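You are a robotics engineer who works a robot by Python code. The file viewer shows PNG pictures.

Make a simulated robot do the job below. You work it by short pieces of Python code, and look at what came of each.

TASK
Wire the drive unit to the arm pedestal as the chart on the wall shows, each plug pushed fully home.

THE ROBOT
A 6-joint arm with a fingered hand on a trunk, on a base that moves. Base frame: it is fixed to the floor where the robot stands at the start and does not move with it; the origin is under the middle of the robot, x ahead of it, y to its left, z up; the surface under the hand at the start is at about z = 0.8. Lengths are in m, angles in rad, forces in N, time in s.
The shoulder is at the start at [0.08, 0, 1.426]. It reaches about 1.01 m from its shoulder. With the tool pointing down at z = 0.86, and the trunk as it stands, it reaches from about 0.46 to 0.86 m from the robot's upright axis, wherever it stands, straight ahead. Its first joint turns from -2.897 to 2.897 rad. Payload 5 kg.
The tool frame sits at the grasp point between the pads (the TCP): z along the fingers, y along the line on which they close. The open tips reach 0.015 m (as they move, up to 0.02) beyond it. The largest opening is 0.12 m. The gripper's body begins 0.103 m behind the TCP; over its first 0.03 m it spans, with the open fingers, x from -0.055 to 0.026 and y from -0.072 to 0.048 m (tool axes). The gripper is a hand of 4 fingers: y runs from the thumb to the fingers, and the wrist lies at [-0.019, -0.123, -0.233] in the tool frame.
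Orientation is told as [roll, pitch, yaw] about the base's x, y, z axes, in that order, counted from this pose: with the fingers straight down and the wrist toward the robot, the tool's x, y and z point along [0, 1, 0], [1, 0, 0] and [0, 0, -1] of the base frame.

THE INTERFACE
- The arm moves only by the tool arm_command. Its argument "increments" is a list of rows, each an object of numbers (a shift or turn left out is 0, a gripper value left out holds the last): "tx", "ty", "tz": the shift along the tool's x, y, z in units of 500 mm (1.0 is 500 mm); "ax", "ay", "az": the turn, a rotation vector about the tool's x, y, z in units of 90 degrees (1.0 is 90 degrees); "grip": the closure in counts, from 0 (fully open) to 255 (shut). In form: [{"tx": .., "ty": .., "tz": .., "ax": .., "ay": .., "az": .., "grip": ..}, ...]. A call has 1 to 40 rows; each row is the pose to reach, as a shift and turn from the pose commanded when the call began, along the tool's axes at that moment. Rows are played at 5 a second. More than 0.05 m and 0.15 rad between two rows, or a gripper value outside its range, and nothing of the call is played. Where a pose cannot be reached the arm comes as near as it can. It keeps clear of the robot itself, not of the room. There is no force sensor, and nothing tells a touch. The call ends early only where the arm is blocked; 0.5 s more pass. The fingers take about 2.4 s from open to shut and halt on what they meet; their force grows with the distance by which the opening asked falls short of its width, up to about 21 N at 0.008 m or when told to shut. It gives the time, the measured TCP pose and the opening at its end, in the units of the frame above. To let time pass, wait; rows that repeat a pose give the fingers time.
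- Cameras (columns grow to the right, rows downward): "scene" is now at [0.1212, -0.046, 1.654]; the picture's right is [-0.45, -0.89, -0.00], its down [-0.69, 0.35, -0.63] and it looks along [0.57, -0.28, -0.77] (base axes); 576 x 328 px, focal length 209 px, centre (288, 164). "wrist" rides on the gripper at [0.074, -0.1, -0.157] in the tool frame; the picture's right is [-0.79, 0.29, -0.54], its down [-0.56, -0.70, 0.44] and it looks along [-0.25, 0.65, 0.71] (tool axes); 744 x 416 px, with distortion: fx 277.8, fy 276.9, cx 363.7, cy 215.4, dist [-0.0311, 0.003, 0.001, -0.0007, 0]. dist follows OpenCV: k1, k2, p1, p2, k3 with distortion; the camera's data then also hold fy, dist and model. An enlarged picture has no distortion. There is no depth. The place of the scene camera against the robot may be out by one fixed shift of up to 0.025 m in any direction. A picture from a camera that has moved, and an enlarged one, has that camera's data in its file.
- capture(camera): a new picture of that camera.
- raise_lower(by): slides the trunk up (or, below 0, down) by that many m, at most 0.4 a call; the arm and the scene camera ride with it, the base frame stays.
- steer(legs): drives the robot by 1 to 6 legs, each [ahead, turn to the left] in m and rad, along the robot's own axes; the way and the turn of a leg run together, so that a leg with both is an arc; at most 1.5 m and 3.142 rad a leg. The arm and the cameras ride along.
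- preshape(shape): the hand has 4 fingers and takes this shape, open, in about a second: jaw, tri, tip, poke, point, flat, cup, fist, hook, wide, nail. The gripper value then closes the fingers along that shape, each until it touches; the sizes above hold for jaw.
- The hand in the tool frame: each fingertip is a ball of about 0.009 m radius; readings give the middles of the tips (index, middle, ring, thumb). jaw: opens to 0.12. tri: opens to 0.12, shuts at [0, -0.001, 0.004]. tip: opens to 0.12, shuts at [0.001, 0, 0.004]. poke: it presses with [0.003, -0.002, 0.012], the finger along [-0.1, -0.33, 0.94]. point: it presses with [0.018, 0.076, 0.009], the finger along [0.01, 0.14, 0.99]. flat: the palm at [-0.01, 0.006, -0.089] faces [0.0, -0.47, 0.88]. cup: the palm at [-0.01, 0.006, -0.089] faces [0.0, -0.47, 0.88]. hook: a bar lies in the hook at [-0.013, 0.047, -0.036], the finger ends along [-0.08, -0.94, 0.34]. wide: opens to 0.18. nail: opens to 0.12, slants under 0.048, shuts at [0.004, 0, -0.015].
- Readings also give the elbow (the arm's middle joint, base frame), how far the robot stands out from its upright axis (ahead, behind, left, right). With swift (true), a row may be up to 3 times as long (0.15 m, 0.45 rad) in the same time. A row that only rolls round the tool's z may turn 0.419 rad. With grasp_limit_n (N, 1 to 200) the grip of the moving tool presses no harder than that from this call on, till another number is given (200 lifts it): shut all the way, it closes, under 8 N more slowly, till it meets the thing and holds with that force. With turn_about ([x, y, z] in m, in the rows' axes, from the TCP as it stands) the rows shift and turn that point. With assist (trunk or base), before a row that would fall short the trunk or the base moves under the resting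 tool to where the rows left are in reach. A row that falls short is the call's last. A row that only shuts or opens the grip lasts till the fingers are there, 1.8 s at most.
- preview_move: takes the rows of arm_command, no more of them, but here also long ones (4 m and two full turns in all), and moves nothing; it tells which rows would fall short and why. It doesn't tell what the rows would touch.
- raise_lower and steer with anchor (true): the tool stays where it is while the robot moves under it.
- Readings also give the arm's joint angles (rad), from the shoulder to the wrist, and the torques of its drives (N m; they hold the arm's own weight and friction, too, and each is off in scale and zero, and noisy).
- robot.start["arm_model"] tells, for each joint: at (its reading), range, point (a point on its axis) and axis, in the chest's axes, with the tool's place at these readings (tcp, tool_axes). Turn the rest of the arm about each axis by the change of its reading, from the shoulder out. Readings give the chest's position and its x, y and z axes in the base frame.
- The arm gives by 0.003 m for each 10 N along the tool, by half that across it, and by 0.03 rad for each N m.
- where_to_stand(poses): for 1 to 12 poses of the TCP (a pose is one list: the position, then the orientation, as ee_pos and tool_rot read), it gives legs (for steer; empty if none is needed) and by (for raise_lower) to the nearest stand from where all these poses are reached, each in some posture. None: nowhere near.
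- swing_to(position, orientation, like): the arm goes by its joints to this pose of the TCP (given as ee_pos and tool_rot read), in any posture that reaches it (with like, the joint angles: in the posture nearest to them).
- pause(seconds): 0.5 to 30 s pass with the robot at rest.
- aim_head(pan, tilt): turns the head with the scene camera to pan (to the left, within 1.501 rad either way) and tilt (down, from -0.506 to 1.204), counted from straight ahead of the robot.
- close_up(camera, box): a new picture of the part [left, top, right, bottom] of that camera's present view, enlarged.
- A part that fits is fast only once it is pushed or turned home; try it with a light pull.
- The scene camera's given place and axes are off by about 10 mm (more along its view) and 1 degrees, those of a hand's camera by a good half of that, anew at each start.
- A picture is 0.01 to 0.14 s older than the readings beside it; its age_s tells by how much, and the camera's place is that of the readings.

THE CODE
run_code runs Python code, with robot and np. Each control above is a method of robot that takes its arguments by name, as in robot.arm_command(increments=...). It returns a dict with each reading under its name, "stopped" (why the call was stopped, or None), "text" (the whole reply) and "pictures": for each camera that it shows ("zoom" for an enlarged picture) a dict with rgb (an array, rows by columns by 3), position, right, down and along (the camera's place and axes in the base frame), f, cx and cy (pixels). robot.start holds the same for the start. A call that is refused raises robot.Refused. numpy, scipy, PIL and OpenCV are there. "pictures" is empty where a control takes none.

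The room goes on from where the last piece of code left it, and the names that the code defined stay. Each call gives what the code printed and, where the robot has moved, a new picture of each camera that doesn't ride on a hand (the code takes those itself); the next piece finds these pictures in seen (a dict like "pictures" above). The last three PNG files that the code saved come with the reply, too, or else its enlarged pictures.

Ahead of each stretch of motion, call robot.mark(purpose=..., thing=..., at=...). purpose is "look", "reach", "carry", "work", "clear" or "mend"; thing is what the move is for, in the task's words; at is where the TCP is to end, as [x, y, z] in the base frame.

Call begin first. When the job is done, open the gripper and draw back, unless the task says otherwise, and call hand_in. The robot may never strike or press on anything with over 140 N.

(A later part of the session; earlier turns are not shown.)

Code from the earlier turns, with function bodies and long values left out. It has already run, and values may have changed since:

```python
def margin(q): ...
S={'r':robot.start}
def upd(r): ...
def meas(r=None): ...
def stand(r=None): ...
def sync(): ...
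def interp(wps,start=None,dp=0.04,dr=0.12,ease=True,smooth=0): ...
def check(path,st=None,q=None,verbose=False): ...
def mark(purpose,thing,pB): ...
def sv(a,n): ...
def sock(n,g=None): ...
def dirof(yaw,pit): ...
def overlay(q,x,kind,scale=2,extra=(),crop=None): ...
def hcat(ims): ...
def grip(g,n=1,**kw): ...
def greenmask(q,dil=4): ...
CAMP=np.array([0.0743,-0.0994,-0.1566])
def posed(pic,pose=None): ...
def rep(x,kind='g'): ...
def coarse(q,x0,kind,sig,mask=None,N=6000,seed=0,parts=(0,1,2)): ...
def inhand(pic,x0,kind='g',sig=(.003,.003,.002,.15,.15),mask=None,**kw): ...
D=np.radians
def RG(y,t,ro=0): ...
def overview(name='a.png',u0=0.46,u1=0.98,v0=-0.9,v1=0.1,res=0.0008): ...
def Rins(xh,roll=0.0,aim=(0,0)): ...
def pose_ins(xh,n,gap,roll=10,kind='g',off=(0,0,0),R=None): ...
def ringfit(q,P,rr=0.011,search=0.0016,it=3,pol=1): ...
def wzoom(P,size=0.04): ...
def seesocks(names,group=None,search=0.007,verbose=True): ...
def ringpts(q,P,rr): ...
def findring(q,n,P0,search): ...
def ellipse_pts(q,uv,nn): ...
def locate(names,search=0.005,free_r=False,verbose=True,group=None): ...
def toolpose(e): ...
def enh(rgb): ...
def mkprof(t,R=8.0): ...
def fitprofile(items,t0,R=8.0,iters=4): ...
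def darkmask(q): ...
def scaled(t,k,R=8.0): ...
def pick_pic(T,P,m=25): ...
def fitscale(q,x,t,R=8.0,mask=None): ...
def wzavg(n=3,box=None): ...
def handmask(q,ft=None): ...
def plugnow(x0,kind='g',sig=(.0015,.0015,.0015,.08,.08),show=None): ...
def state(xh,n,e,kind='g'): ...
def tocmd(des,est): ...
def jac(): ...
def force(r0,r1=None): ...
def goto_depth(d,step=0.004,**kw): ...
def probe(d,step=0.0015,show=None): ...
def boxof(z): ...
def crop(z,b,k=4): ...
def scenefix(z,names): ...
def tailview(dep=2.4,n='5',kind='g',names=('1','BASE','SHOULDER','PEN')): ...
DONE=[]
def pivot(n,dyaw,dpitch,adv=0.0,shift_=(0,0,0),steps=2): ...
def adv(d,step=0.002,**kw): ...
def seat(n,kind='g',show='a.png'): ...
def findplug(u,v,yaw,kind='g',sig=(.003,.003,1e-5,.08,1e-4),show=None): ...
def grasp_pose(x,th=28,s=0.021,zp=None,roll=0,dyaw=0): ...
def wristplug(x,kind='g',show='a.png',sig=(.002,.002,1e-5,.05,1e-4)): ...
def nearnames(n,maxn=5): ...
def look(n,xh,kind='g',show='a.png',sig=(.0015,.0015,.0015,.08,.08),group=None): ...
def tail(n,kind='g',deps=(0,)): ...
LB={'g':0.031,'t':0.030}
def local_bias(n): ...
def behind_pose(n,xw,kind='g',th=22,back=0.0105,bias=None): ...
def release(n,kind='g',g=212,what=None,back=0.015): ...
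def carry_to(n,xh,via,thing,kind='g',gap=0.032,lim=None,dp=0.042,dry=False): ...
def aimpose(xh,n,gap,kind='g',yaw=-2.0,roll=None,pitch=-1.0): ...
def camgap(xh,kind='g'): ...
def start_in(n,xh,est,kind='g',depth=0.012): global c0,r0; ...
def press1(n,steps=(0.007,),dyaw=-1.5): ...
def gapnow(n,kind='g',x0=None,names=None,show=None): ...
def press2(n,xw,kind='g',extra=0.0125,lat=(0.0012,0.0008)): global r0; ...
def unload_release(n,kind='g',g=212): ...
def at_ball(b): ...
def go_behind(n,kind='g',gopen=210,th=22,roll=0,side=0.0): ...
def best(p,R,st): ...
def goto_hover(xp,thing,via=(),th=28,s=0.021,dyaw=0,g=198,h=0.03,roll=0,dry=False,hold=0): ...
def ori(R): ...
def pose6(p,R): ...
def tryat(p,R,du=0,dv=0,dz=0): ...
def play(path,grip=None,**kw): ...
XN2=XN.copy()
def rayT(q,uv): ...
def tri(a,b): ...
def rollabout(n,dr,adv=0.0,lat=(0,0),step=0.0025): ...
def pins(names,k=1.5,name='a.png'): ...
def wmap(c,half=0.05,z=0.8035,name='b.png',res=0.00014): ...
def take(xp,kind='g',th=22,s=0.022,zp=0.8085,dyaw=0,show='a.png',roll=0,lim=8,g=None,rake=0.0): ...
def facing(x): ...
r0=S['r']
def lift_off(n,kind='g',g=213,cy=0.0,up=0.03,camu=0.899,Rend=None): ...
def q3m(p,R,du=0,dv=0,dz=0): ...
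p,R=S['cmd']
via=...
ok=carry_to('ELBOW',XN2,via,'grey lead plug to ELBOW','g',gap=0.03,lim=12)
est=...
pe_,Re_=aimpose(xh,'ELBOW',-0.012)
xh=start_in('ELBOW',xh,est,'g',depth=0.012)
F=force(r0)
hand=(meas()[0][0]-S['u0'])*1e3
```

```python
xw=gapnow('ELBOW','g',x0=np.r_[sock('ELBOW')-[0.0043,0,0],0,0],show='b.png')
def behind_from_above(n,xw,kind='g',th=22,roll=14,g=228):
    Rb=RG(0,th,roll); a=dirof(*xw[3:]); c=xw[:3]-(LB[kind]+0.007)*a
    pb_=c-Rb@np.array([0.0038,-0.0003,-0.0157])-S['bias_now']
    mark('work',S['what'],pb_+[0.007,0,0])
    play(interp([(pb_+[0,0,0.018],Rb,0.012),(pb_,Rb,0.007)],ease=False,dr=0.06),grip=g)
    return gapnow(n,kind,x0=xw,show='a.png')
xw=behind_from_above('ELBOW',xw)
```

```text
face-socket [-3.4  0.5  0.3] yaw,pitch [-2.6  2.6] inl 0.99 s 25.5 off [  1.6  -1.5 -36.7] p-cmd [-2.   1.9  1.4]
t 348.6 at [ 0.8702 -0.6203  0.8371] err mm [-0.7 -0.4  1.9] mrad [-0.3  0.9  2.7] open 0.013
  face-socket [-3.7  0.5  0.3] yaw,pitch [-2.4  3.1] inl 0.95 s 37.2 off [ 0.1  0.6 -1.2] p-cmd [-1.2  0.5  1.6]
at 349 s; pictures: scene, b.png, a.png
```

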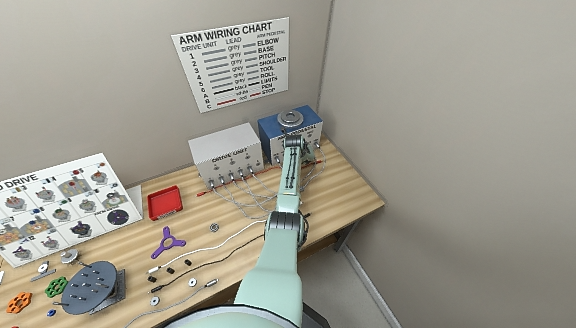

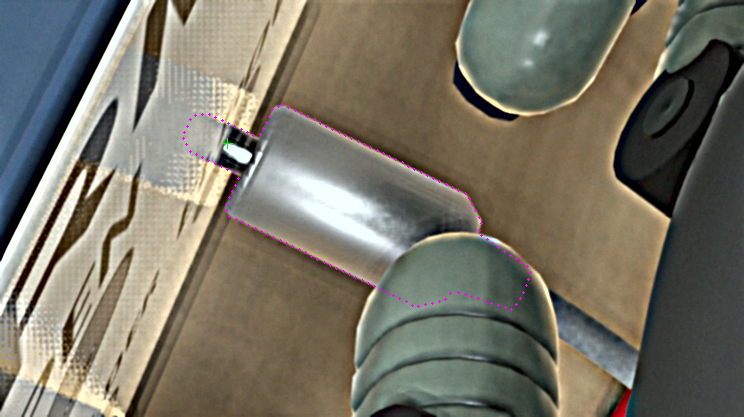

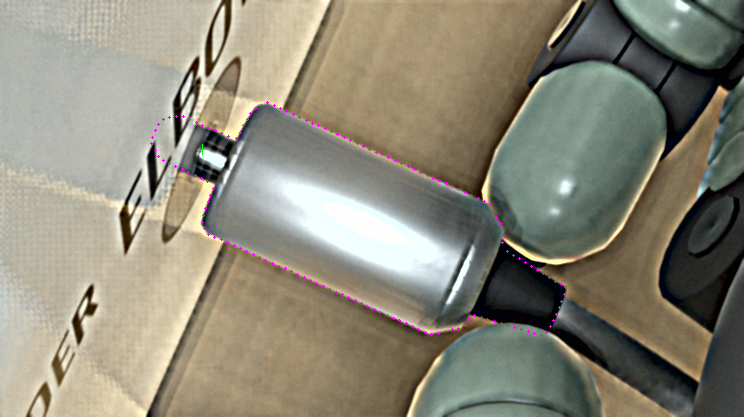

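```python
xw=press2('ELBOW',xw,'g',extra=0.009,lat=(0.0,0.0))
```

```text
t 349.3 at [ 0.8701 -0.6202  0.838 ] err mm [-2.1  0.5  2.3] mrad [-0.3  0.9  2.7] open 0.0053
t 350.0 open 0.0031 [0.0062, 0.0092, -0.0153] [0.0025, -0.0113, -0.0183] None
t 351.3 at [ 0.8729 -0.6237  0.8338] err mm [-11.9  -3.   -1.9] mrad [  6.7   3.8 -10.5] open 0.0034
F [17.1  2.4  1.8]
  face-socket [-3.  -0.2  0.6] yaw,pitch [5.5 4.8] inl 0.99 s 35.1 off [-0.  -0.3  0.7] p-cmd [-12.3  -2.4  -1.9]
at 351 s; pictures: scene, a.png
```

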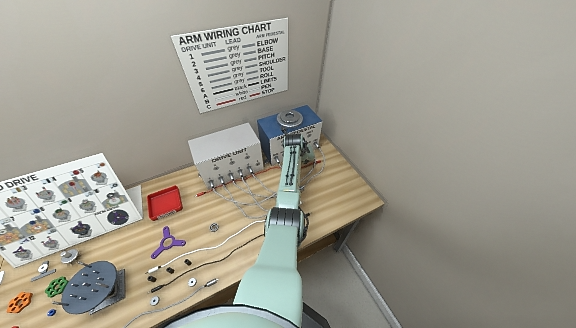

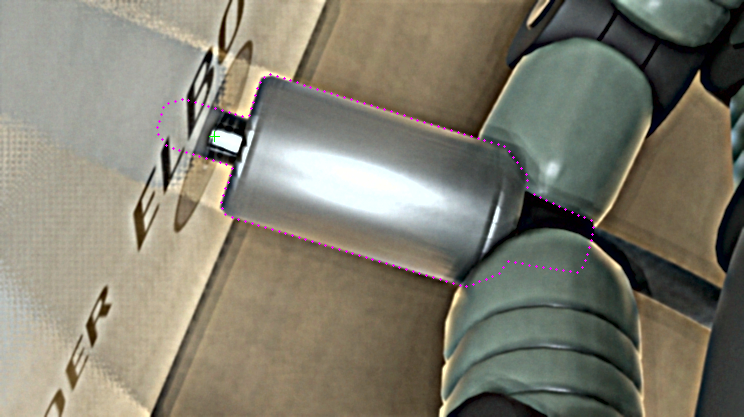

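```python
p,R=S['cmd']; dd=np.array([0,0.0042,0.0036])
r=play(interp([(p+dd,R,0.002)],ease=False)); print('F',force(r0).round(1)); S['home_cmd']=S['home_cmd']+0.3*dd
xw=gapnow('ELBOW','g',x0=np.r_[sock('ELBOW')-[0.001,0,0],0,0],show='a.png')
```

```text
t 352.2 at [ 0.8744 -0.6202  0.8375] err mm [-10.3  -3.7  -1.8] mrad [  6.7   3.8 -10.5] open 0.0038
F [14.5  4.6  3.8]
  face-socket [-0.2  0.4  1.1] yaw,pitch [ 0.4 -0.8] inl 0.99 s 35.6 off [ 0.  -0.3  1.2] p-cmd [-10.3  -2.9  -2. ]
at 352 s; pictures: scene, a.png
```

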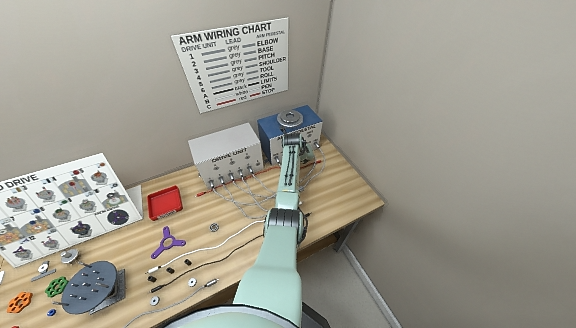

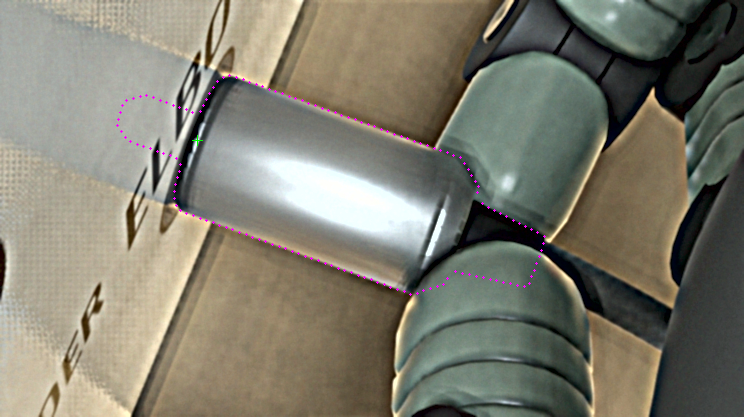

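```python
def let_go(n,b0,g=222,up=0.03,camu=0.899,Rend=None):
    """b0: (true - commanded) when unloaded"""
    p,R=S['cmd']; p1=p+S['bias_now']-b0+[-0.0008,0,0]; Re=R if Rend is None else Rend
    pe=p1+[0,0,up]; pe[0]=min(p1[0]+0.008,camu-b0[0]-(Re@CAMP)[0]); mark('clear','plug in '+n,pe)
    play([(0.5*(p+p1),R),(p1,R),(p1,R),(p1,R),(p1,R),(p1+[-0.002,0,0.001],R)],grip=[None,None,g,g,g,g])
    play(interp([(p1+[-0.003,0,0.016],R,0.008),(pe,Re,0.016)],ease=False))
let_go('ELBOW',np.array([-0.0012,0.0005,0.0016]),Rend=RG(0,20,12))
pins(['BASE','SHOULDER','ELBOW','PITCH','TOOL'])
DONE.append('ELBOW')
im=overview('b.png',v1=0.15)
```

```text
t 354.2 at [ 0.8721 -0.6204  0.8382] err mm [-0.8 -0.5  1.5] mrad [ 0.7 -1.   1.3] open 0.0158
t 355.3 at [ 0.8808 -0.621   0.8672] err mm [-2.1 -1.1  1.5] mrad [-2.4  0.1  2.5] open 0.0158
cam [ 0.8969 -0.5592  1.0565]
at 355 s; pictures: scene, a.png, b.png
```

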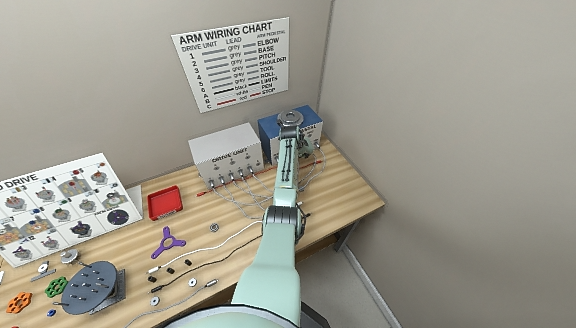

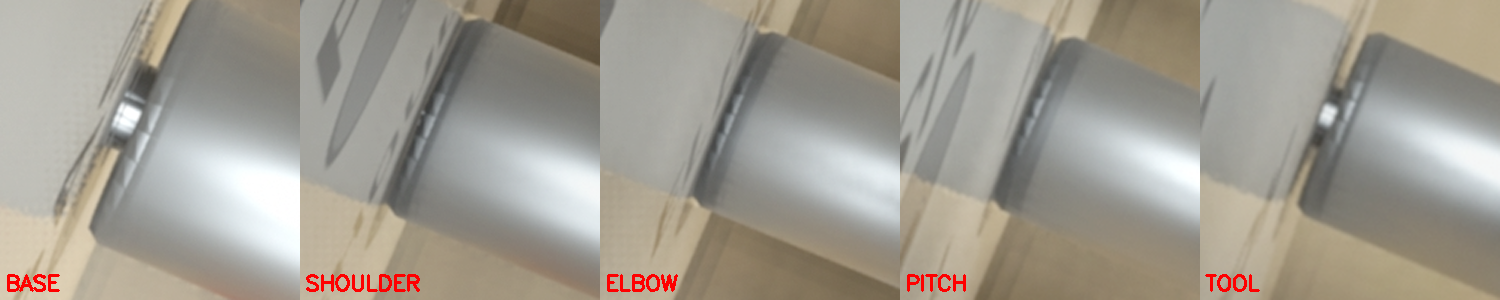

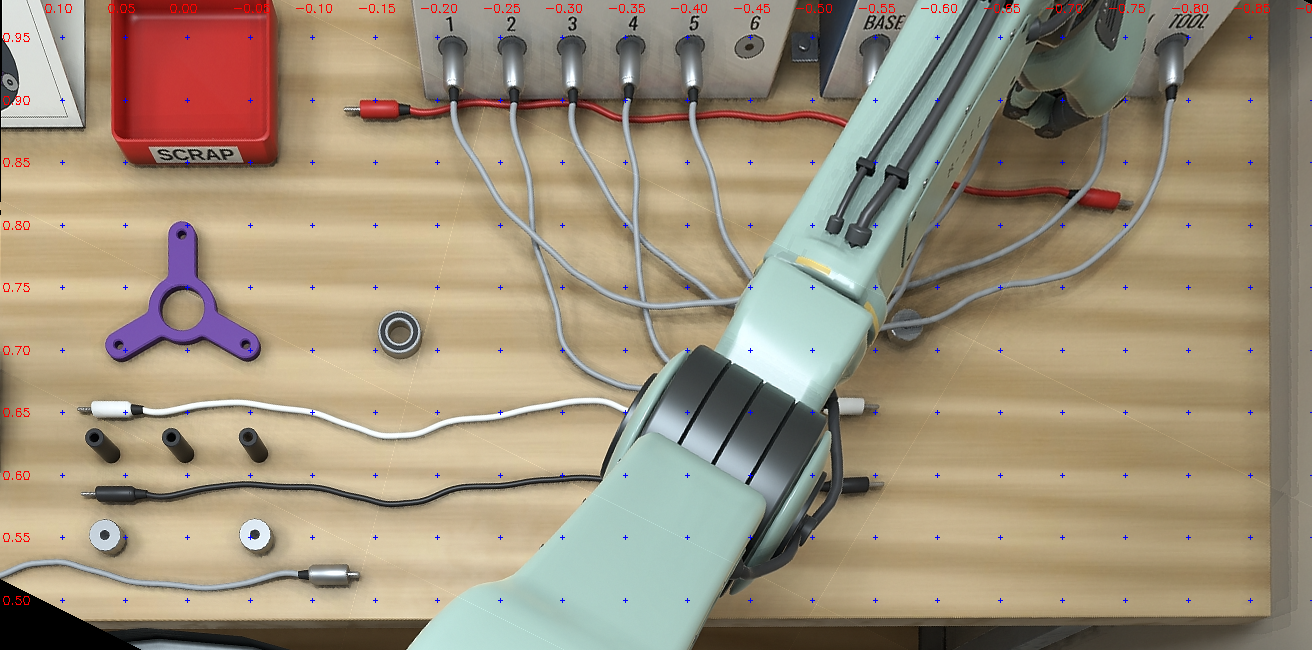

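```python
robot.mark(purpose='look',thing='last grey lead',at=[float(x) for x in S['r']['ee_pos']])
r=upd(robot.aim_head(pan=0.25,tilt=1.0)); print(r['stopped'])
im=overview('a.png',u0=0.45,u1=0.72,v0=-0.2,v1=0.56,res=0.00055)
```

```text
None
at 357 s; pictures: scene, a.png
```

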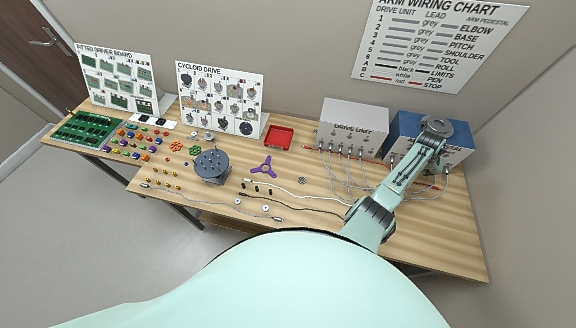

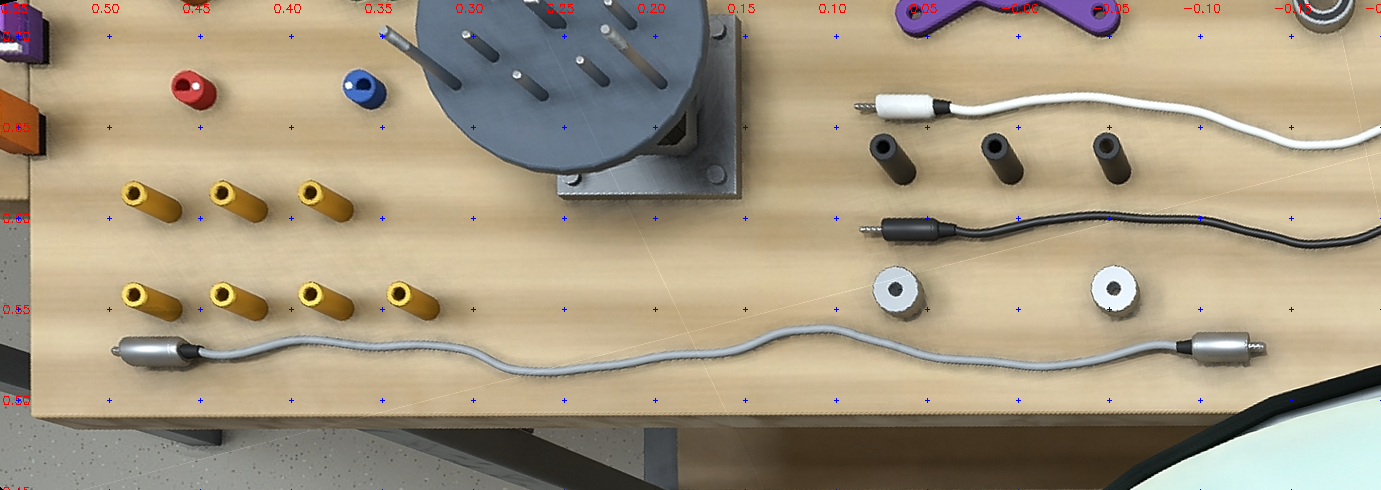

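```python
xp=np.array([0.5215,-0.1285,0.809,D(-89.7),0])
up=S['r']['trunk travel left (down, up)'][1]; print(up,np.round(stand(),3))
for dz in (up-0.01,):
  for th in (20,25):
    for ro in (-3,0,4):
        for dy in (0,6):
            pg,Rg=grasp_pose(xp,th,0.022,0.8085,ro,dy); print(th,ro,dy,q3m(pg,Rg,0,0,dz),q3m(pg+[0,0,0.03],Rg,0,0,dz))
for v,y in ((-0.15,-85),(-0.2,-75),(-0.3,-70),(-0.4,-65),(-0.5,-60),(-0.6,-60),(-0.7,-55),(-0.77,-50)):
    print(v,y,q3m(np.array([0.515,v,0.815]),RG(y,21,0),0,0,up-0.01))
```

```text
0.175 [ 0.161 -0.225  0.008  1.385]
20 -3 0 m0.12/e0.78 m-0.01/e0.97
20 -3 6 m0.11/e0.80 m-0.02/e0.98
20 0 0 m0.11/e0.87 m-0.01/e1.04
20 0 6 m0.11/e0.89 m-0.01/e1.06
20 4 0 m0.12/e0.98 m0.01/e1.13
20 4 6 m0.12/e1.00 m0.01/e1.15
25 -3 0 m0.15/e0.65 m-0.00/e0.88
25 -3 6 m0.13/e0.68 m-0.01/e0.90
25 0 0 m0.13/e0.77 m0.00/e0.96
25 0 6 m0.12/e0.79 m-0.01/e0.98
25 4 0 m0.13/e0.89 m0.01/e1.05
25 4 6 m0.13/e0.91 m0.01/e1.07
-0.15 -85 m-0.01/e1.10
-0.2 -75 m-0.00/e1.22
-0.3 -70 m0.08/e1.33
-0.4 -65 m0.24/e1.38
-0.5 -60 m0.46/e1.35
-0.6 -60 m0.63/e1.21
-0.7 -55 m0.85/e1.01
-0.77 -50 m0.75/e0.79
at 357 s; pictures: none, as the robot has not moved
```

```python
du=-0.05
pg,Rg=grasp_pose(xp,21,0.022,0.8085,3,0)
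for dz in (up-0.025,up-0.005): print(dz,q3m(pg,Rg,du,0,dz),q3m(pg+[0,0,0.03],Rg,du,0,dz),q3m(pg+[0,0,0.05],Rg,du,0,dz))
for v,y in ((-0.15,-85),(-0.2,-75),(-0.3,-70),(-0.4,-65),(-0.5,-60),(-0.6,-55),(-0.7,-48),(-0.77,-40)):
    print(v,y,q3m(np.array([0.515,v,0.815]),RG(y,21,0),du,0,up-0.005))
ROLL=6; pr=aimpose(XN2,'ROLL',-0.022); ROLL=18; p6=aimpose(XN2,'6',-0.022)
pl=grasp_pose(np.array([0.53,-0.23,0.809,D(105),0]),21,0.022,0.8085,0,0)
for dz in (-0.10,-0.125,-0.15): print(dz,q3m(*pr,du,0,dz),q3m(*p6,du,0,dz),q3m(*pl,du,0,dz),tryat(*pl,du,0,dz),tryat(pl[0]+[0,0,0.04],pl[1],du,0,dz))
for u_,v_,z_,y in ((0.62,-0.45,0.93,-20),(0.56,-0.3,0.88,-35),(0.53,-0.18,0.85,-60),(0.522,-0.12,0.835,-82)):
    print(u_,v_,z_,y,q3m(np.array([u_,v_,z_]),RG(y,21,3),du,0,up-0.005))
```

```text
0.15 m0.14/e0.79 m0.02/e0.97 m-0.06/e1.06
0.16999999999999998 m0.25/e0.63 m0.10/e0.85 m0.02/e0.97
-0.15 -85 m0.08/e0.86
-0.2 -75 m0.07/e1.01
-0.3 -70 m0.13/e1.15
-0.4 -65 m0.27/e1.21
-0.5 -60 m0.46/e1.18
-0.6 -55 m0.68/e1.08
-0.7 -48 m0.85/e0.88
-0.77 -40 m0.63/e0.66
-0.1 m0.50/e0.54 m0.45/e1.15 m0.26/e2.21 0.26 0.16
-0.125 m0.60/e0.64 m0.39/e1.19 m0.20/e2.27 0.20 0.10
-0.15 m0.67/e0.71 m0.34/e1.23 m0.14/e2.32 0.14 0.04
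0.62 -0.45 0.93 -20 m0.57/e1.68
0.56 -0.3 0.88 -35 m0.25/e1.58
0.53 -0.18 0.85 -60 m0.01/e1.26
0.522 -0.12 0.835 -82 m0.03/e0.98
at 357 s; pictures: scene
```

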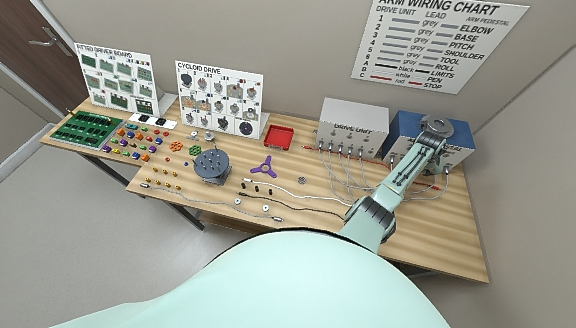

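```python
mark('reach','right plug of the last grey lead',pg)
r=upd(robot.raise_lower(by=up-0.005)); print(r['stopped'])
r=upd(robot.steer(legs=[[-0.052,0.0]])); sync(); print(r['stopped'],np.round(stand(),4),S['cmd'][0])
pg,Rg=grasp_pose(xp,21,0.022,0.8085,3,0); hov=pg+[0,0,0.027]
wps=[(np.array([0.64,-0.46,0.95]),RG(-18,21,5)),(np.array([0.555,-0.30,0.87]),RG(-36,21,3)),(np.array([0.527,-0.18,0.834]),RG(-62,21,3)),(hov,Rg,0.025)]
path=interp(wps,dp=0.042,dr=0.135,smooth=2); qs=check(path); print([round(float(margin(q)),2) for q in qs])
play(path,grip=198)
xp=wristplug(xp,sig=(.003,.003,1e-5,.03,1e-4))
```

```text
None
None [ 0.11   -0.2255  0.0076  1.5545] [ 0.83089521 -0.62006358  1.037     ]
rows 20 min margin -0.10 max joint step 6.11 end q [-0.45  0.38  0.83 -0.01 -1.9  -2.56]
[0.75, 0.71, 0.67, 0.64, 0.61, 0.59, 0.56, 0.52, 0.46, 0.39, 0.32, 0.25, 0.16, 0.1, -0.1, -0.0, 0.05, 0.07, 0.09, 0.11]
Traceback (most recent call last):
  File "code188", line 7, in <module>
    play(path,grip=198)
    ~~~~^^^^^^^^^^^^^^^
  File "code119", line 6, in play
    if not t.startswith('every'): raise RuntimeError('not moved: '+t[:330])
                                  ^^^^^^^^^^^^^^^^^^^^^^^^^^^^^^^^^^^^^^^^^
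RuntimeError: not moved: would fall short: row 15, 16, 17, 18, 19, 20 (row 15: joint 6 at its end (1 is at the shoulder); short by 0.017 m and 0.07 rad; another posture of the arm reaches the last pose; with assist the robot looks for a place from which the rows are in reach)
fingertips at the last pose, as now bent (base frame): [[0.447, -0.251, 0.832]
at 361 s; pictures: scene
```

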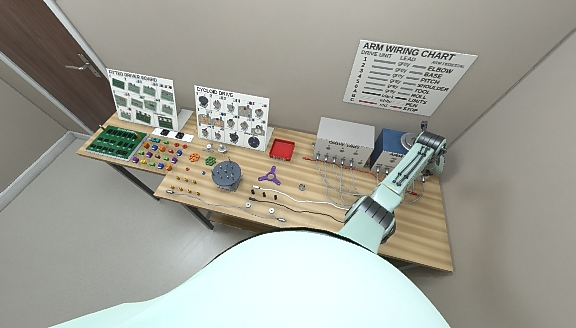

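```python
dzz=1.27-stand()[3]
xr=xp.copy(); xr[:3]=xp[:3]-0.031*dirof(xp[3],0); xr[3]=xp[3]+np.pi     # the same plug, named from its rear
for th in (5,10):
  for ro in (0,3):
    pg,Rg=grasp_pose(xr,th,0.015,0.8085,ro,0); print(th,ro,pg.round(3),[ (dz,tryat(pg,Rg,0,0,dzz+dz),tryat(pg+[0,0,0.045],Rg,0,0,dzz+dz)) for dz in (0.02,0,-0.02)])
pl=grasp_pose(np.array([0.516,-0.10,0.809,D(90),0]),21,0.022,0.8085,0,0); print('L',[ (dz,tryat(*pl,0,0,dzz+dz),tryat(pl[0]+[0,0,0.04],pl[1],0,0,dzz+dz)) for dz in (0.02,0,-0.02)])
pl=grasp_pose(np.array([0.516,-0.10,0.809,D(90),0]),21,0.022,0.8085,3,0); print('L3',[ (dz,tryat(*pl,0,0,dzz+dz),tryat(pl[0]+[0,0,0.04],pl[1],0,0,dzz+dz)) for dz in (0.02,0,-0.02)])
st=stand(); st[3]+=dzz
for v,y in ((-0.15,90),(-0.22,90),(-0.3,90),(-0.4,90),(-0.5,92),(-0.6,98),(-0.7,108)):
    print(v,y,tryat(np.array([0.518,v,0.805]),RG(y,7,3),0,0,dzz),best(np.array([0.518,v,0.805]),RG(y,7,3),st)[0])
```

```text
5 0 [ 0.521 -0.116  0.792] [(0.02, '0.16B', '0.06'), (0, '0.11B', '0.01'), (-0.02, '0.07', '-0.03!')]
5 3 [ 0.52  -0.116  0.792] [(0.02, '0.16B', '0.07'), (0, '0.12', '0.03'), (-0.02, '0.08', '-0.01!')]
10 0 [ 0.521 -0.114  0.792] [(0.02, '0.16B', '0.05B'), (0, '0.11B', '0.01'), (-0.02, '0.07B', '-0.03!')]
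10 3 [ 0.52  -0.114  0.792] [(0.02, '0.16B', '0.06'), (0, '0.12B', '0.02'), (-0.02, '0.07', '-0.02!')]
L [(0.02, '0.17B', '0.08B'), (0, '0.12B', '0.03B'), (-0.02, '0.08B', '-0.01!')]
L3 [(0.02, '0.18B', '0.08B'), (0, '0.13B', '0.04'), (-0.02, '0.08B', '-0.00')]
-0.15 90 0.07 (0.07, [-0.12, -0.28, 2.49, 0.03, -1.61, 0.18])
-0.22 90 0.08 (0.08, [0.2, -0.28, 2.49, 0.21, -1.64, -0.08])
-0.3 90 0.14 (0.14, [0.52, -0.2, 2.43, 0.37, -1.73, -0.32])
-0.4 90 0.18 (0.18, [0.81, -0.05, 2.28, 0.51, -1.83, -0.52])
-0.5 92 0.12 (0.12, [0.99, 0.14, 2.06, 0.59, -1.89, -0.7])
-0.6 98 0.10 (0.1, [1.1, 0.36, 1.74, 0.64, -1.91, -0.92])
-0.7 108 0.11 (0.11, [1.17, 0.63, 1.28, 0.64, -1.89, -1.22])
at 361 s; pictures: scene
```

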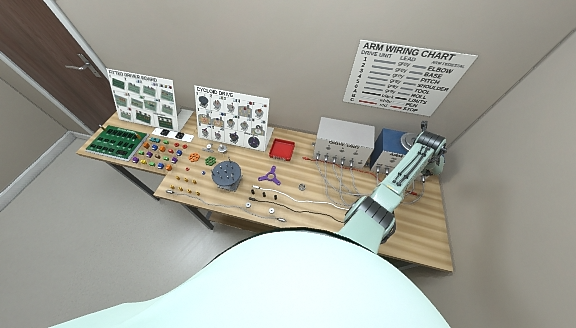

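```python
pg,Rg=grasp_pose(xr,8,0.015,0.8085,2,0); pl=grasp_pose(np.array([0.514,-0.10,0.809,D(90),0]),21,0.022,0.8085,2,0)
for du in (-0.04,-0.06):
  for zc in (1.29,1.32):
    dz=zc-stand()[3]
    print(du,zc,'R',tryat(pg,Rg,du,0,dz),tryat(pg+[0,0,0.05],Rg,du,0,dz),'L',tryat(*pl,du,0,dz),tryat(pl[0]+[0,0,0.05],pl[1],du,0,dz),'6',q3m(*p6,du,0,dz),'drag',[tryat(np.array([0.518,v,0.80]),RG(y,8,2),du,0,dz) for v,y in ((-0.15,90),(-0.22,90),(-0.3,90),(-0.5,92),(-0.7,108))])
```

```text
-0.04 1.29 R 0.24 0.14 L 0.25 0.14 6 m0.57/e0.89 drag ['0.21', '0.21', '0.27', '0.24', '0.23']
-0.04 1.32 R 0.31 0.20 L 0.32 0.20 6 m0.65/e0.81 drag ['0.28', '0.28', '0.34', '0.31', '0.30']
-0.06 1.29 R 0.29 0.18 L 0.29 0.18 6 m0.65/e0.72 drag ['0.25', '0.26', '0.32', '0.26', '0.26']
-0.06 1.32 R 0.35 0.24 L 0.36 0.25 6 m0.57/e0.61 drag ['0.32', '0.33', '0.38', '0.34', '0.33']
at 361 s; pictures: scene
```

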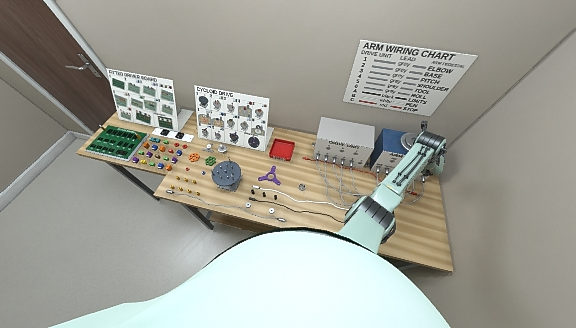

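```python
mark('reach','right plug of the last grey lead',pg)
r=upd(robot.steer(legs=[[-0.05,0.0]])); sync(); print(r['stopped'],np.round(stand(),4),S['cmd'][0])
dz=1.30-stand()[3]; hov=pg+[0,0,0.036]
path=interp([(np.array([0.62,-0.28,1.08]),RG(55,14,4)),(hov-[0,0,dz],Rg)],dp=0.042,dr=0.135,smooth=2); qs=check(path)
play(path,grip=198); c=S['cmd']; z0=stand()[3]; m0=meas()[0]
r=upd(robot.raise_lower(by=dz)); print(r['stopped'],np.round(stand(),4)); S['cmd']=(c[0]+[0,0,dz],c[1]); print(((meas()[0]-S['cmd'][0])*1e3).round(1),((m0-c[0])*1e3).round(1))
xp=wristplug(xp,sig=(.003,.003,1e-5,.03,1e-4))
```

```text
None [ 0.0606 -0.2271  0.0077  1.5555] [ 0.77900017 -0.62202179  1.0359    ]
rows 16 min margin 0.21 max joint step 0.15 end q [-0.21 -0.16  2.36 -0.01 -1.57  0.26]
t 366.0 at [ 0.5188 -0.1144  1.0854] err mm [-1.1  0.4  1.5] mrad [-3.6 -4.9 -5.4] open 0.0256
None [ 0.0586 -0.2268  0.0078  1.2999]
[0.5 0.6 2.5] [-1.1  0.4  1.5]
wrist plug [ 0.5193 -0.1272] yaw -89.6 moved [-2.2  1.3] inl 0.83 sc 0.57
at 370 s; pictures: scene, a.png
```

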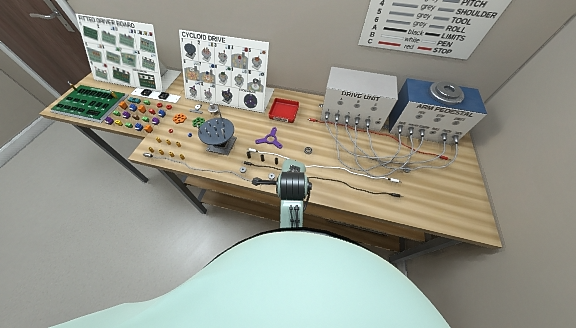

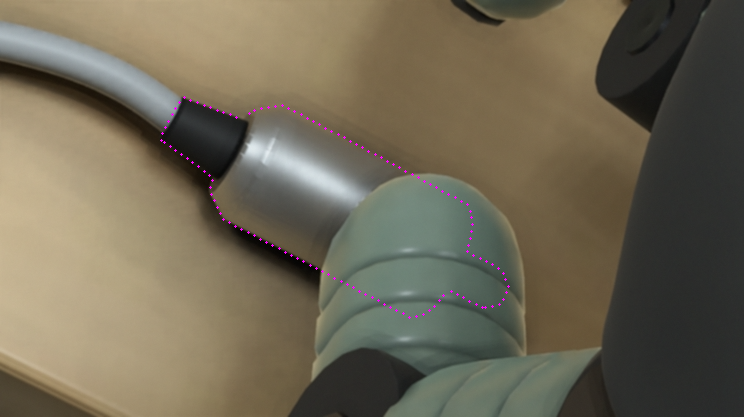

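```python
xr=xp.copy(); xr[0]+=0.001; xr[:3]=xr[:3]-0.031*dirof(xp[3],0); xr[3]=xp[3]+np.pi
pg,Rg=grasp_pose(xr,8,0.015,0.8072,2,0); ra=S['r']
r=play(interp([(pg+[0,0,0.009],Rg,0.009),(pg,Rg,0.0045)],ease=False,dr=0.06)); print('F',force(ra).round(1))
r=grip(255,grasp_limit_n=8); print('F',force(ra).round(1))
sv(wzoom(xr[:3]-[0,0.012,0],0.05)['rgb'],'a.png')
```

```text
t 371.2 at [ 0.5195 -0.1137  0.7939] err mm [ 0.8 -0.2  2.8] mrad [ 1.4 -1.9 -0.7] open 0.0262
F [-2.5 -0.5 -1.2]
t 371.9 open 0.0182 [0.0049, 0.0156, -0.0153] [0.0031, -0.0178, -0.0162] None
F [-2.2 -0.1 -1.9]
at 372 s; pictures: scene, a.png
```

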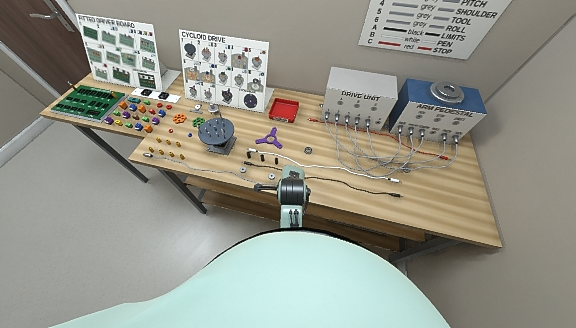

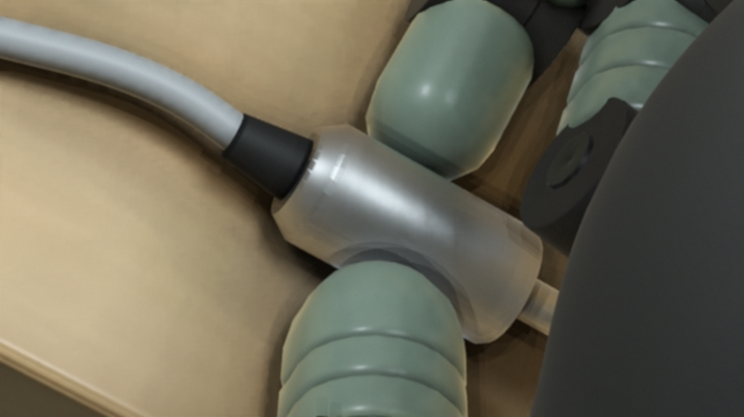

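```python
r=grip(255)
if r['opening']<0.0145:
    p,R=S['cmd']; mark('carry','last grey lead, drawn clear of the bushings and rollers',np.array([0.52,-0.70,p[2]]))
    path=interp([(p+[0,0,0.008],R,0.008),(p+[-0.001,-0.01,0.013],R,0.012),(p+[-0.003,-0.21,0.013],R,0.022)],ease=True,smooth=1)
    play(path,grasp_limit_n=12)
im=overview('a.png',u0=0.45,u1=0.72,v0=-0.2,v1=0.56,res=0.00055)
```

```text
t 372.6 open 0.013 [0.0051, 0.0129, -0.016] [0.0025, -0.0181, -0.0172] None
t 375.9 at [ 0.517  -0.3238  0.8041] err mm [ 1.2 -0.3  0. ] mrad [ 2.4 -0.9  1.2] open 0.0091
at 376 s; pictures: scene, a.png
```

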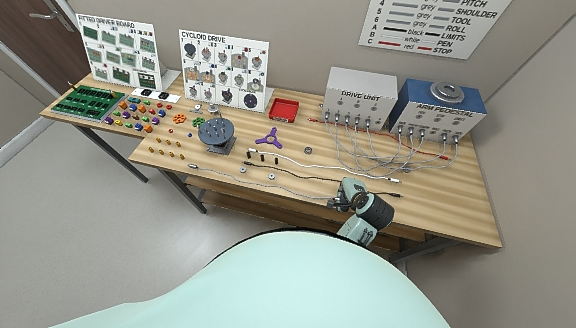

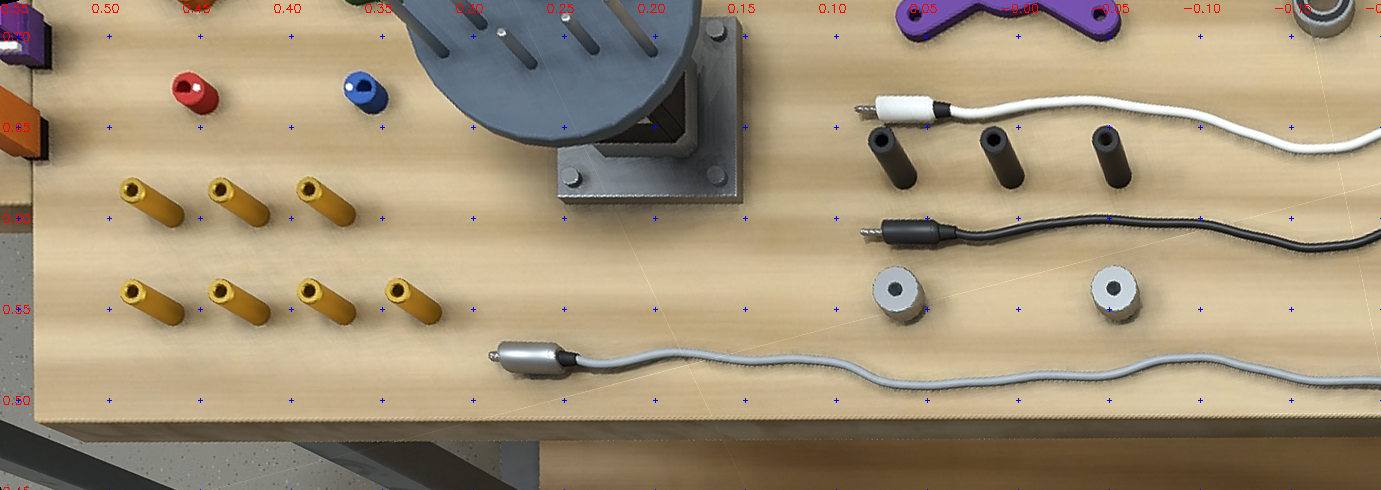

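```python
p,R=S['cmd']; pe=np.array([0.53,-0.708,p[2]]); Re=RG(98,8,2)
path=interp([(np.array([0.519,-0.58,p[2]]),R,0.028),(pe,Re,0.025),(pe+[0,0,-0.011],Re,0.005)],ease=True,smooth=1); check(path)
play(path)
mark('clear','right plug of the last grey lead',pe+[0,0,0.03])
grip(203)
play(interp([(pe+[0,0,0.006],Re,0.009),(pe+[0,0.005,0.035],Re,0.02)],ease=False))
im=overview('a.png',u0=0.45,u1=0.8,v0=-0.88,v1=0.1,res=0.0007)
```

```text
rows 19 min margin 0.28 max joint step 0.11 end q [ 1.1   0.65  1.11  0.62 -1.64 -1.1 ]
t 380.0 at [ 0.5296 -0.7077  0.7942] err mm [-0.4  0.3  1.1] mrad [-4.9  1.4 -4.8] open 0.009
t 381.5 open 0.0299 [0.0043, 0.0236, -0.0139] [0.0032, -0.0234, -0.0166] None
t 382.8 at [ 0.5305 -0.7039  0.8411] err mm [ 0.5 -0.9  2. ] mrad [-5.4 -1.7 -5.7] open 0.0244
at 383 s; pictures: scene, a.png
```

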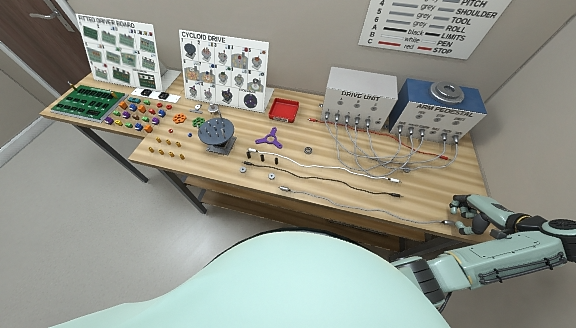

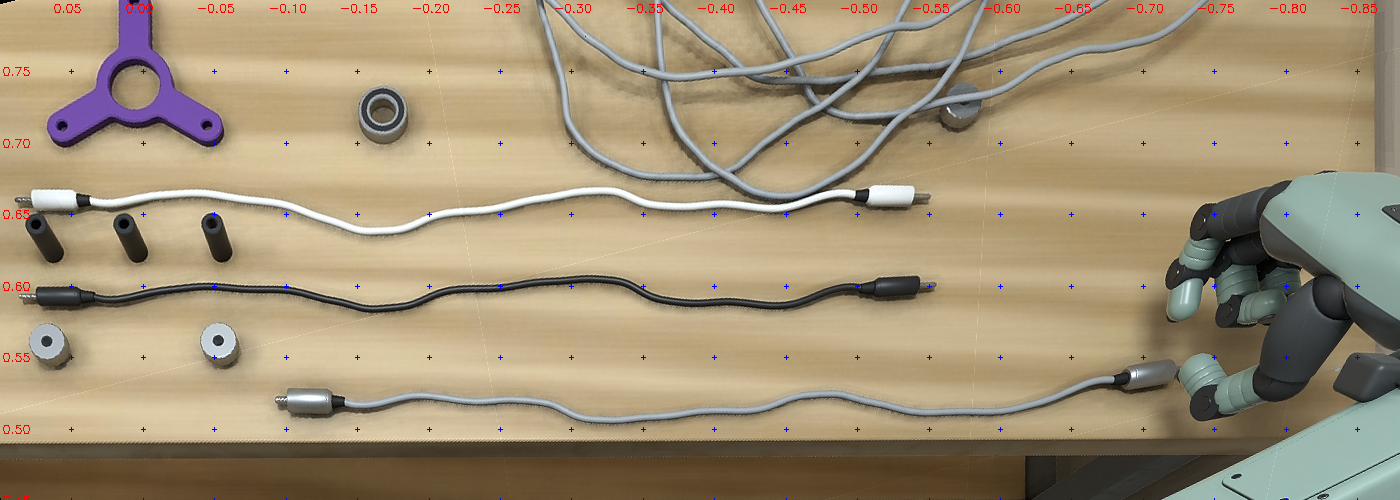

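```python
xs=findplug(0.520,-0.101,89); xR=findplug(0.541,-0.722,-78)
xp=xs+np.array([-0.006,0.001,0,0,0])
via=[(np.array([0.53,-0.62,0.865]),RG(95,11,2)),(np.array([0.525,-0.22,0.86]),RG(90,19,2))]
ok=goto_hover(xp,'left plug of the last grey lead',via=via,th=21,s=0.022,g=198,roll=2)
if ok: xp=wristplug(xp,sig=(.004,.003,1e-5,.03,1e-4))
```

```text
plug [ 0.5196 -0.1013] yaw 88.6 inl 0.98 sc 1.11
plug [ 0.5399 -0.7169] yaw -80.8 inl 0.95 sc 0.96
rows 19 min margin 0.10 max joint step 0.13 end q [-0.02 -0.26  2.28  0.27 -1.37  0.21]
t 386.8 at [ 0.5128 -0.1211  0.824 ] err mm [ 1.1 -0.   1. ] mrad [-2.5  0.2  0.6] open 0.0262
wrist plug [ 0.5106 -0.1012] yaw 88.4 moved [-3.1 -0.9] inl 0.78 sc 0.91
at 387 s; pictures: scene, a.png
```

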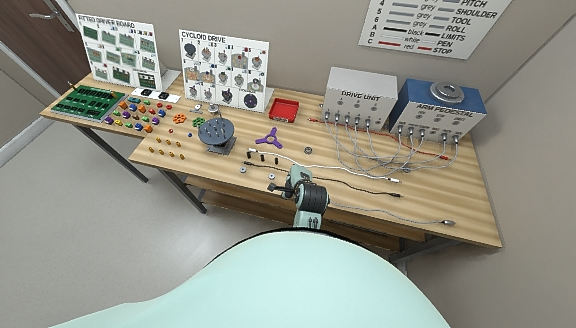

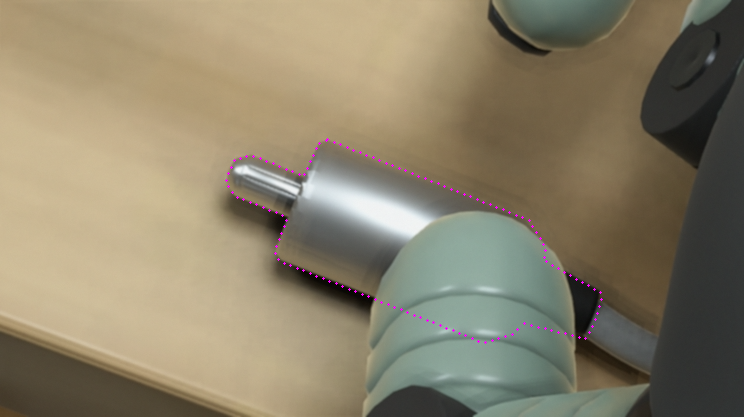

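```python
xp[0]+=0.0005
xh=take(xp,'g',th=21,roll=2,zp=0.8078)
```

```text
t 388.1 at [ 0.5098 -0.1228  0.7955] err mm [ 0.7 -0.9  3.7] mrad [-1.6 -3.9  3.3] open 0.0265
  tips [0.0041, 0.0225, -0.0156] [0.0015, -0.0227, -0.0157] F [-0.9 -0.3 -3.4]
t 388.8 open 0.0186 [0.0037, 0.017, -0.0138] [0.003, -0.0172, -0.016] None
t 389.6 open 0.0117 [0.0056, 0.0128, -0.0158] [0.003, -0.0164, -0.0176] None
  F [-1.   0.4 -1.4]
face [23.1 -3.2 -6.1] yaw,tilt [-3.  21.4] pinch s 21.4 off [-1.1 -0.4  2.8]
  n 172 inl 0.90 sc 0.90 tips [0.0056, 0.0128, -0.0158] [0.003, -0.0164, -0.0176]
at 390 s; pictures: scene, a.png
```

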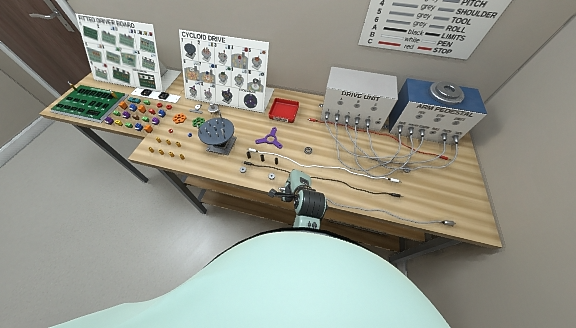

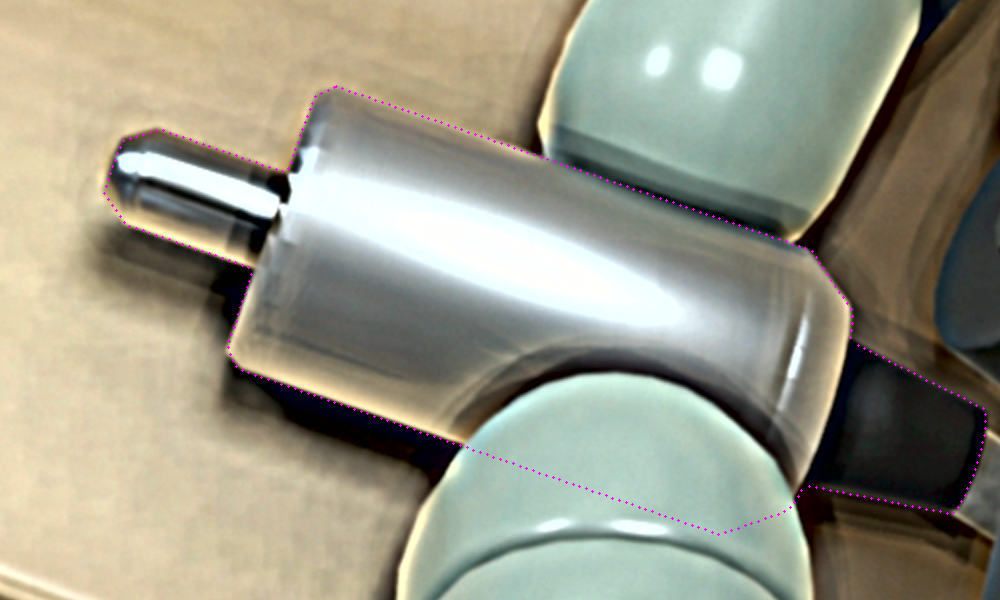

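```python
ROLL=18
p,R=S['cmd']
via=[(p+[0.001,0,0.016],R,0.008),(np.array([0.565,-0.165,0.90]),RG(76,20,4)),(np.array([0.68,-0.28,0.995]),RG(40,19,10)),(np.array([0.785,-0.41,0.96]),RG(8,19,16))]
ok=carry_to('6',XN2,via,'grey lead plug to socket 6','g',gap=0.03,lim=12)
if ok:
    grip(255,grasp_limit_n=200)
    xh,est=look('6',XN2,sig=(.002,.002,.002,.08,.12)); print(facing(xh))
```

```text
rows 22 min margin -0.03 max joint step 0.34 end q [ 0.24  0.9   0.8  -0.29 -1.38  1.54]
NOT MOVED would fall short: row 11 (row 11: joint 5 at its end (1 is at the shoulder); short by 0.035 m and 0.122 rad; another posture of the arm reaches the last pose; with assist the robot looks for a place f [0.28, 0.26, 0.24, 0.21, 0.18, 0.18, 0.16, 0.09, 0.03, -0.02, -0.03, -0.01, 0.03, 0.07, 0.12, 0.19, 0.28, 0.35, 0.42, 0.46, 0.48, 0.63]
at 390 s; pictures: scene
```

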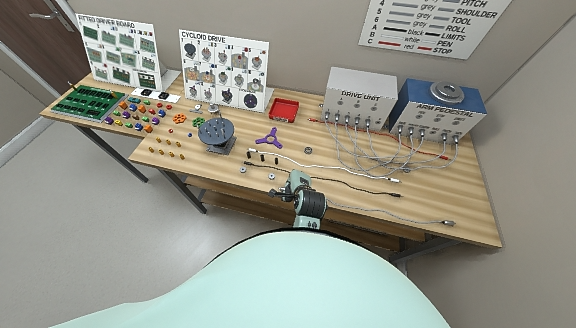

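```python
via=[(p+[0.001,0,0.016],R,0.008),(np.array([0.565,-0.165,0.89]),RG(76,20,2)),(np.array([0.68,-0.28,0.95]),RG(42,21,6)),(np.array([0.785,-0.41,0.945]),RG(8,19,14))]
ok=carry_to('6',XN2,via,'grey lead plug to socket 6','g',gap=0.03,lim=12)
if ok:
    grip(255,grasp_limit_n=200)
    xh,est=look('6',XN2,sig=(.002,.002,.002,.08,.12)); print(facing(xh))
```

```text
rows 22 min margin 0.15 max joint step 0.34 end q [ 0.24  0.9   0.8  -0.29 -1.38  1.54]
t 394.3 at [ 0.8452 -0.4386  0.8422] err mm [-0.5  0.   0.3] mrad [ 3.   2.7 -5. ] open 0.0079
t 395.0 open 0.0083 [0.0054, 0.0123, -0.0144] [0.0029, -0.0158, -0.0156] None
  rings [('6', 59, 0.28), ('C', 60, 0.3)] corr [0.4 0.3 1.5 4.  1.2 0.8] r 11.001 b 0.01
face [23.5 -2.8 -5. ] yaw,tilt [-2.5 19.4] pinch s 21.6 off [-1.  -0.2  2.9]
  n 177 inl 0.89 sc 0.94 tips [0.0054, 0.0123, -0.0144] [0.0029, -0.0158, -0.0156]
tip-socket [-31.3  -0.5   1.2] dir deg [-0.  -0.3] p-cmd [0.4 0.3 0.5] rot [-1.6  3.  -4.2]
0.008676177141814729
at 395 s; pictures: scene, a.png
```

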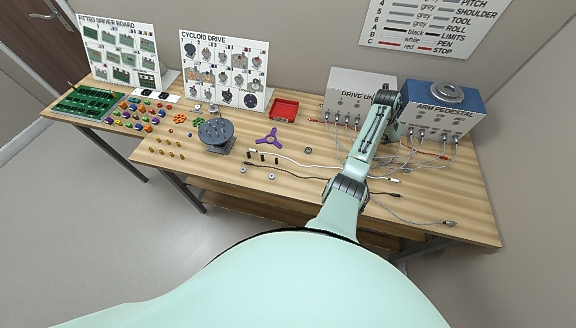

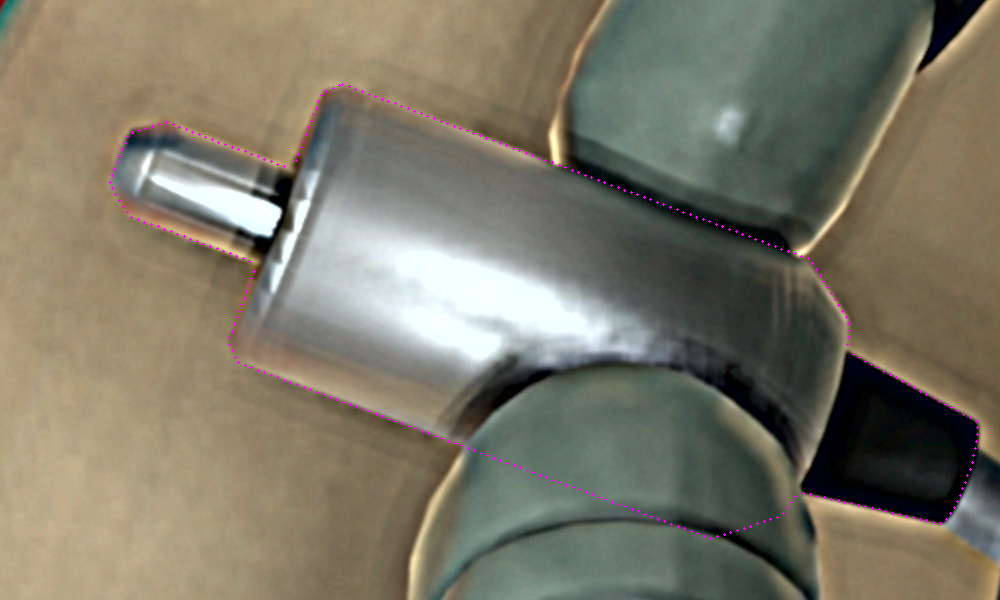

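```python
S['what']='grey lead plug into socket 6'
xh=start_in('6',xh,est,'g',depth=0.012)
F=force(r0); hand=(meas()[0][0]-S['u0'])*1e3
if hand>4.5 and F[0]<13: press1('6',steps=(0.004,),dyaw=-0.7)
sv(enh(wzoom(sock('6')-[0.02,0,0],0.06)['rgb']),'a.png')
```

```text
t 396.2 at [ 0.8657 -0.4369  0.8419] err mm [0.1 0.2 0.8] mrad [ 0.  -1.4 -0.3] open 0.0082
  rings [('6', 60, 0.28), ('C', 60, 0.22)] corr [-0.1 -0.3  1.1  2.4  0.9 -0.8] r 11.002 b 0.05
face [23.6 -3.2 -5.4] yaw,tilt [-3.3 18.4] pinch s 21.5 off [-1.  -0.2  2.8]
  n 176 inl 0.95 sc 0.97 tips [0.0054, 0.0123, -0.0144] [0.0029, -0.0158, -0.0156]
tip-socket [-11.4   0.4   1.3] dir deg [-1.4  0.4] p-cmd [0.4 0.3 0.9] rot [-1.8 -0.7 -1.4]
t 398.1 at [ 0.8836 -0.4398  0.8404] err mm [-5.4 -2.3  0.6] mrad [ 2.1 -0.6 -4. ] open 0.0077
F [12.2  2.   1.6] hand 6.6 [0.0074, 0.0121, -0.0149] [0.0017, -0.0154, -0.0179]
t 398.9 at [ 0.8859 -0.4396  0.8402] err mm [-7.  -2.4  0.4] mrad [ 1.5  3.2 -9.5] open 0.0074
F [16.4  1.6  0.7] hand 8.9 [0.0076, 0.011, -0.0148] [-0.0011, -0.015, -0.017]
at 399 s; pictures: scene, a.png
```

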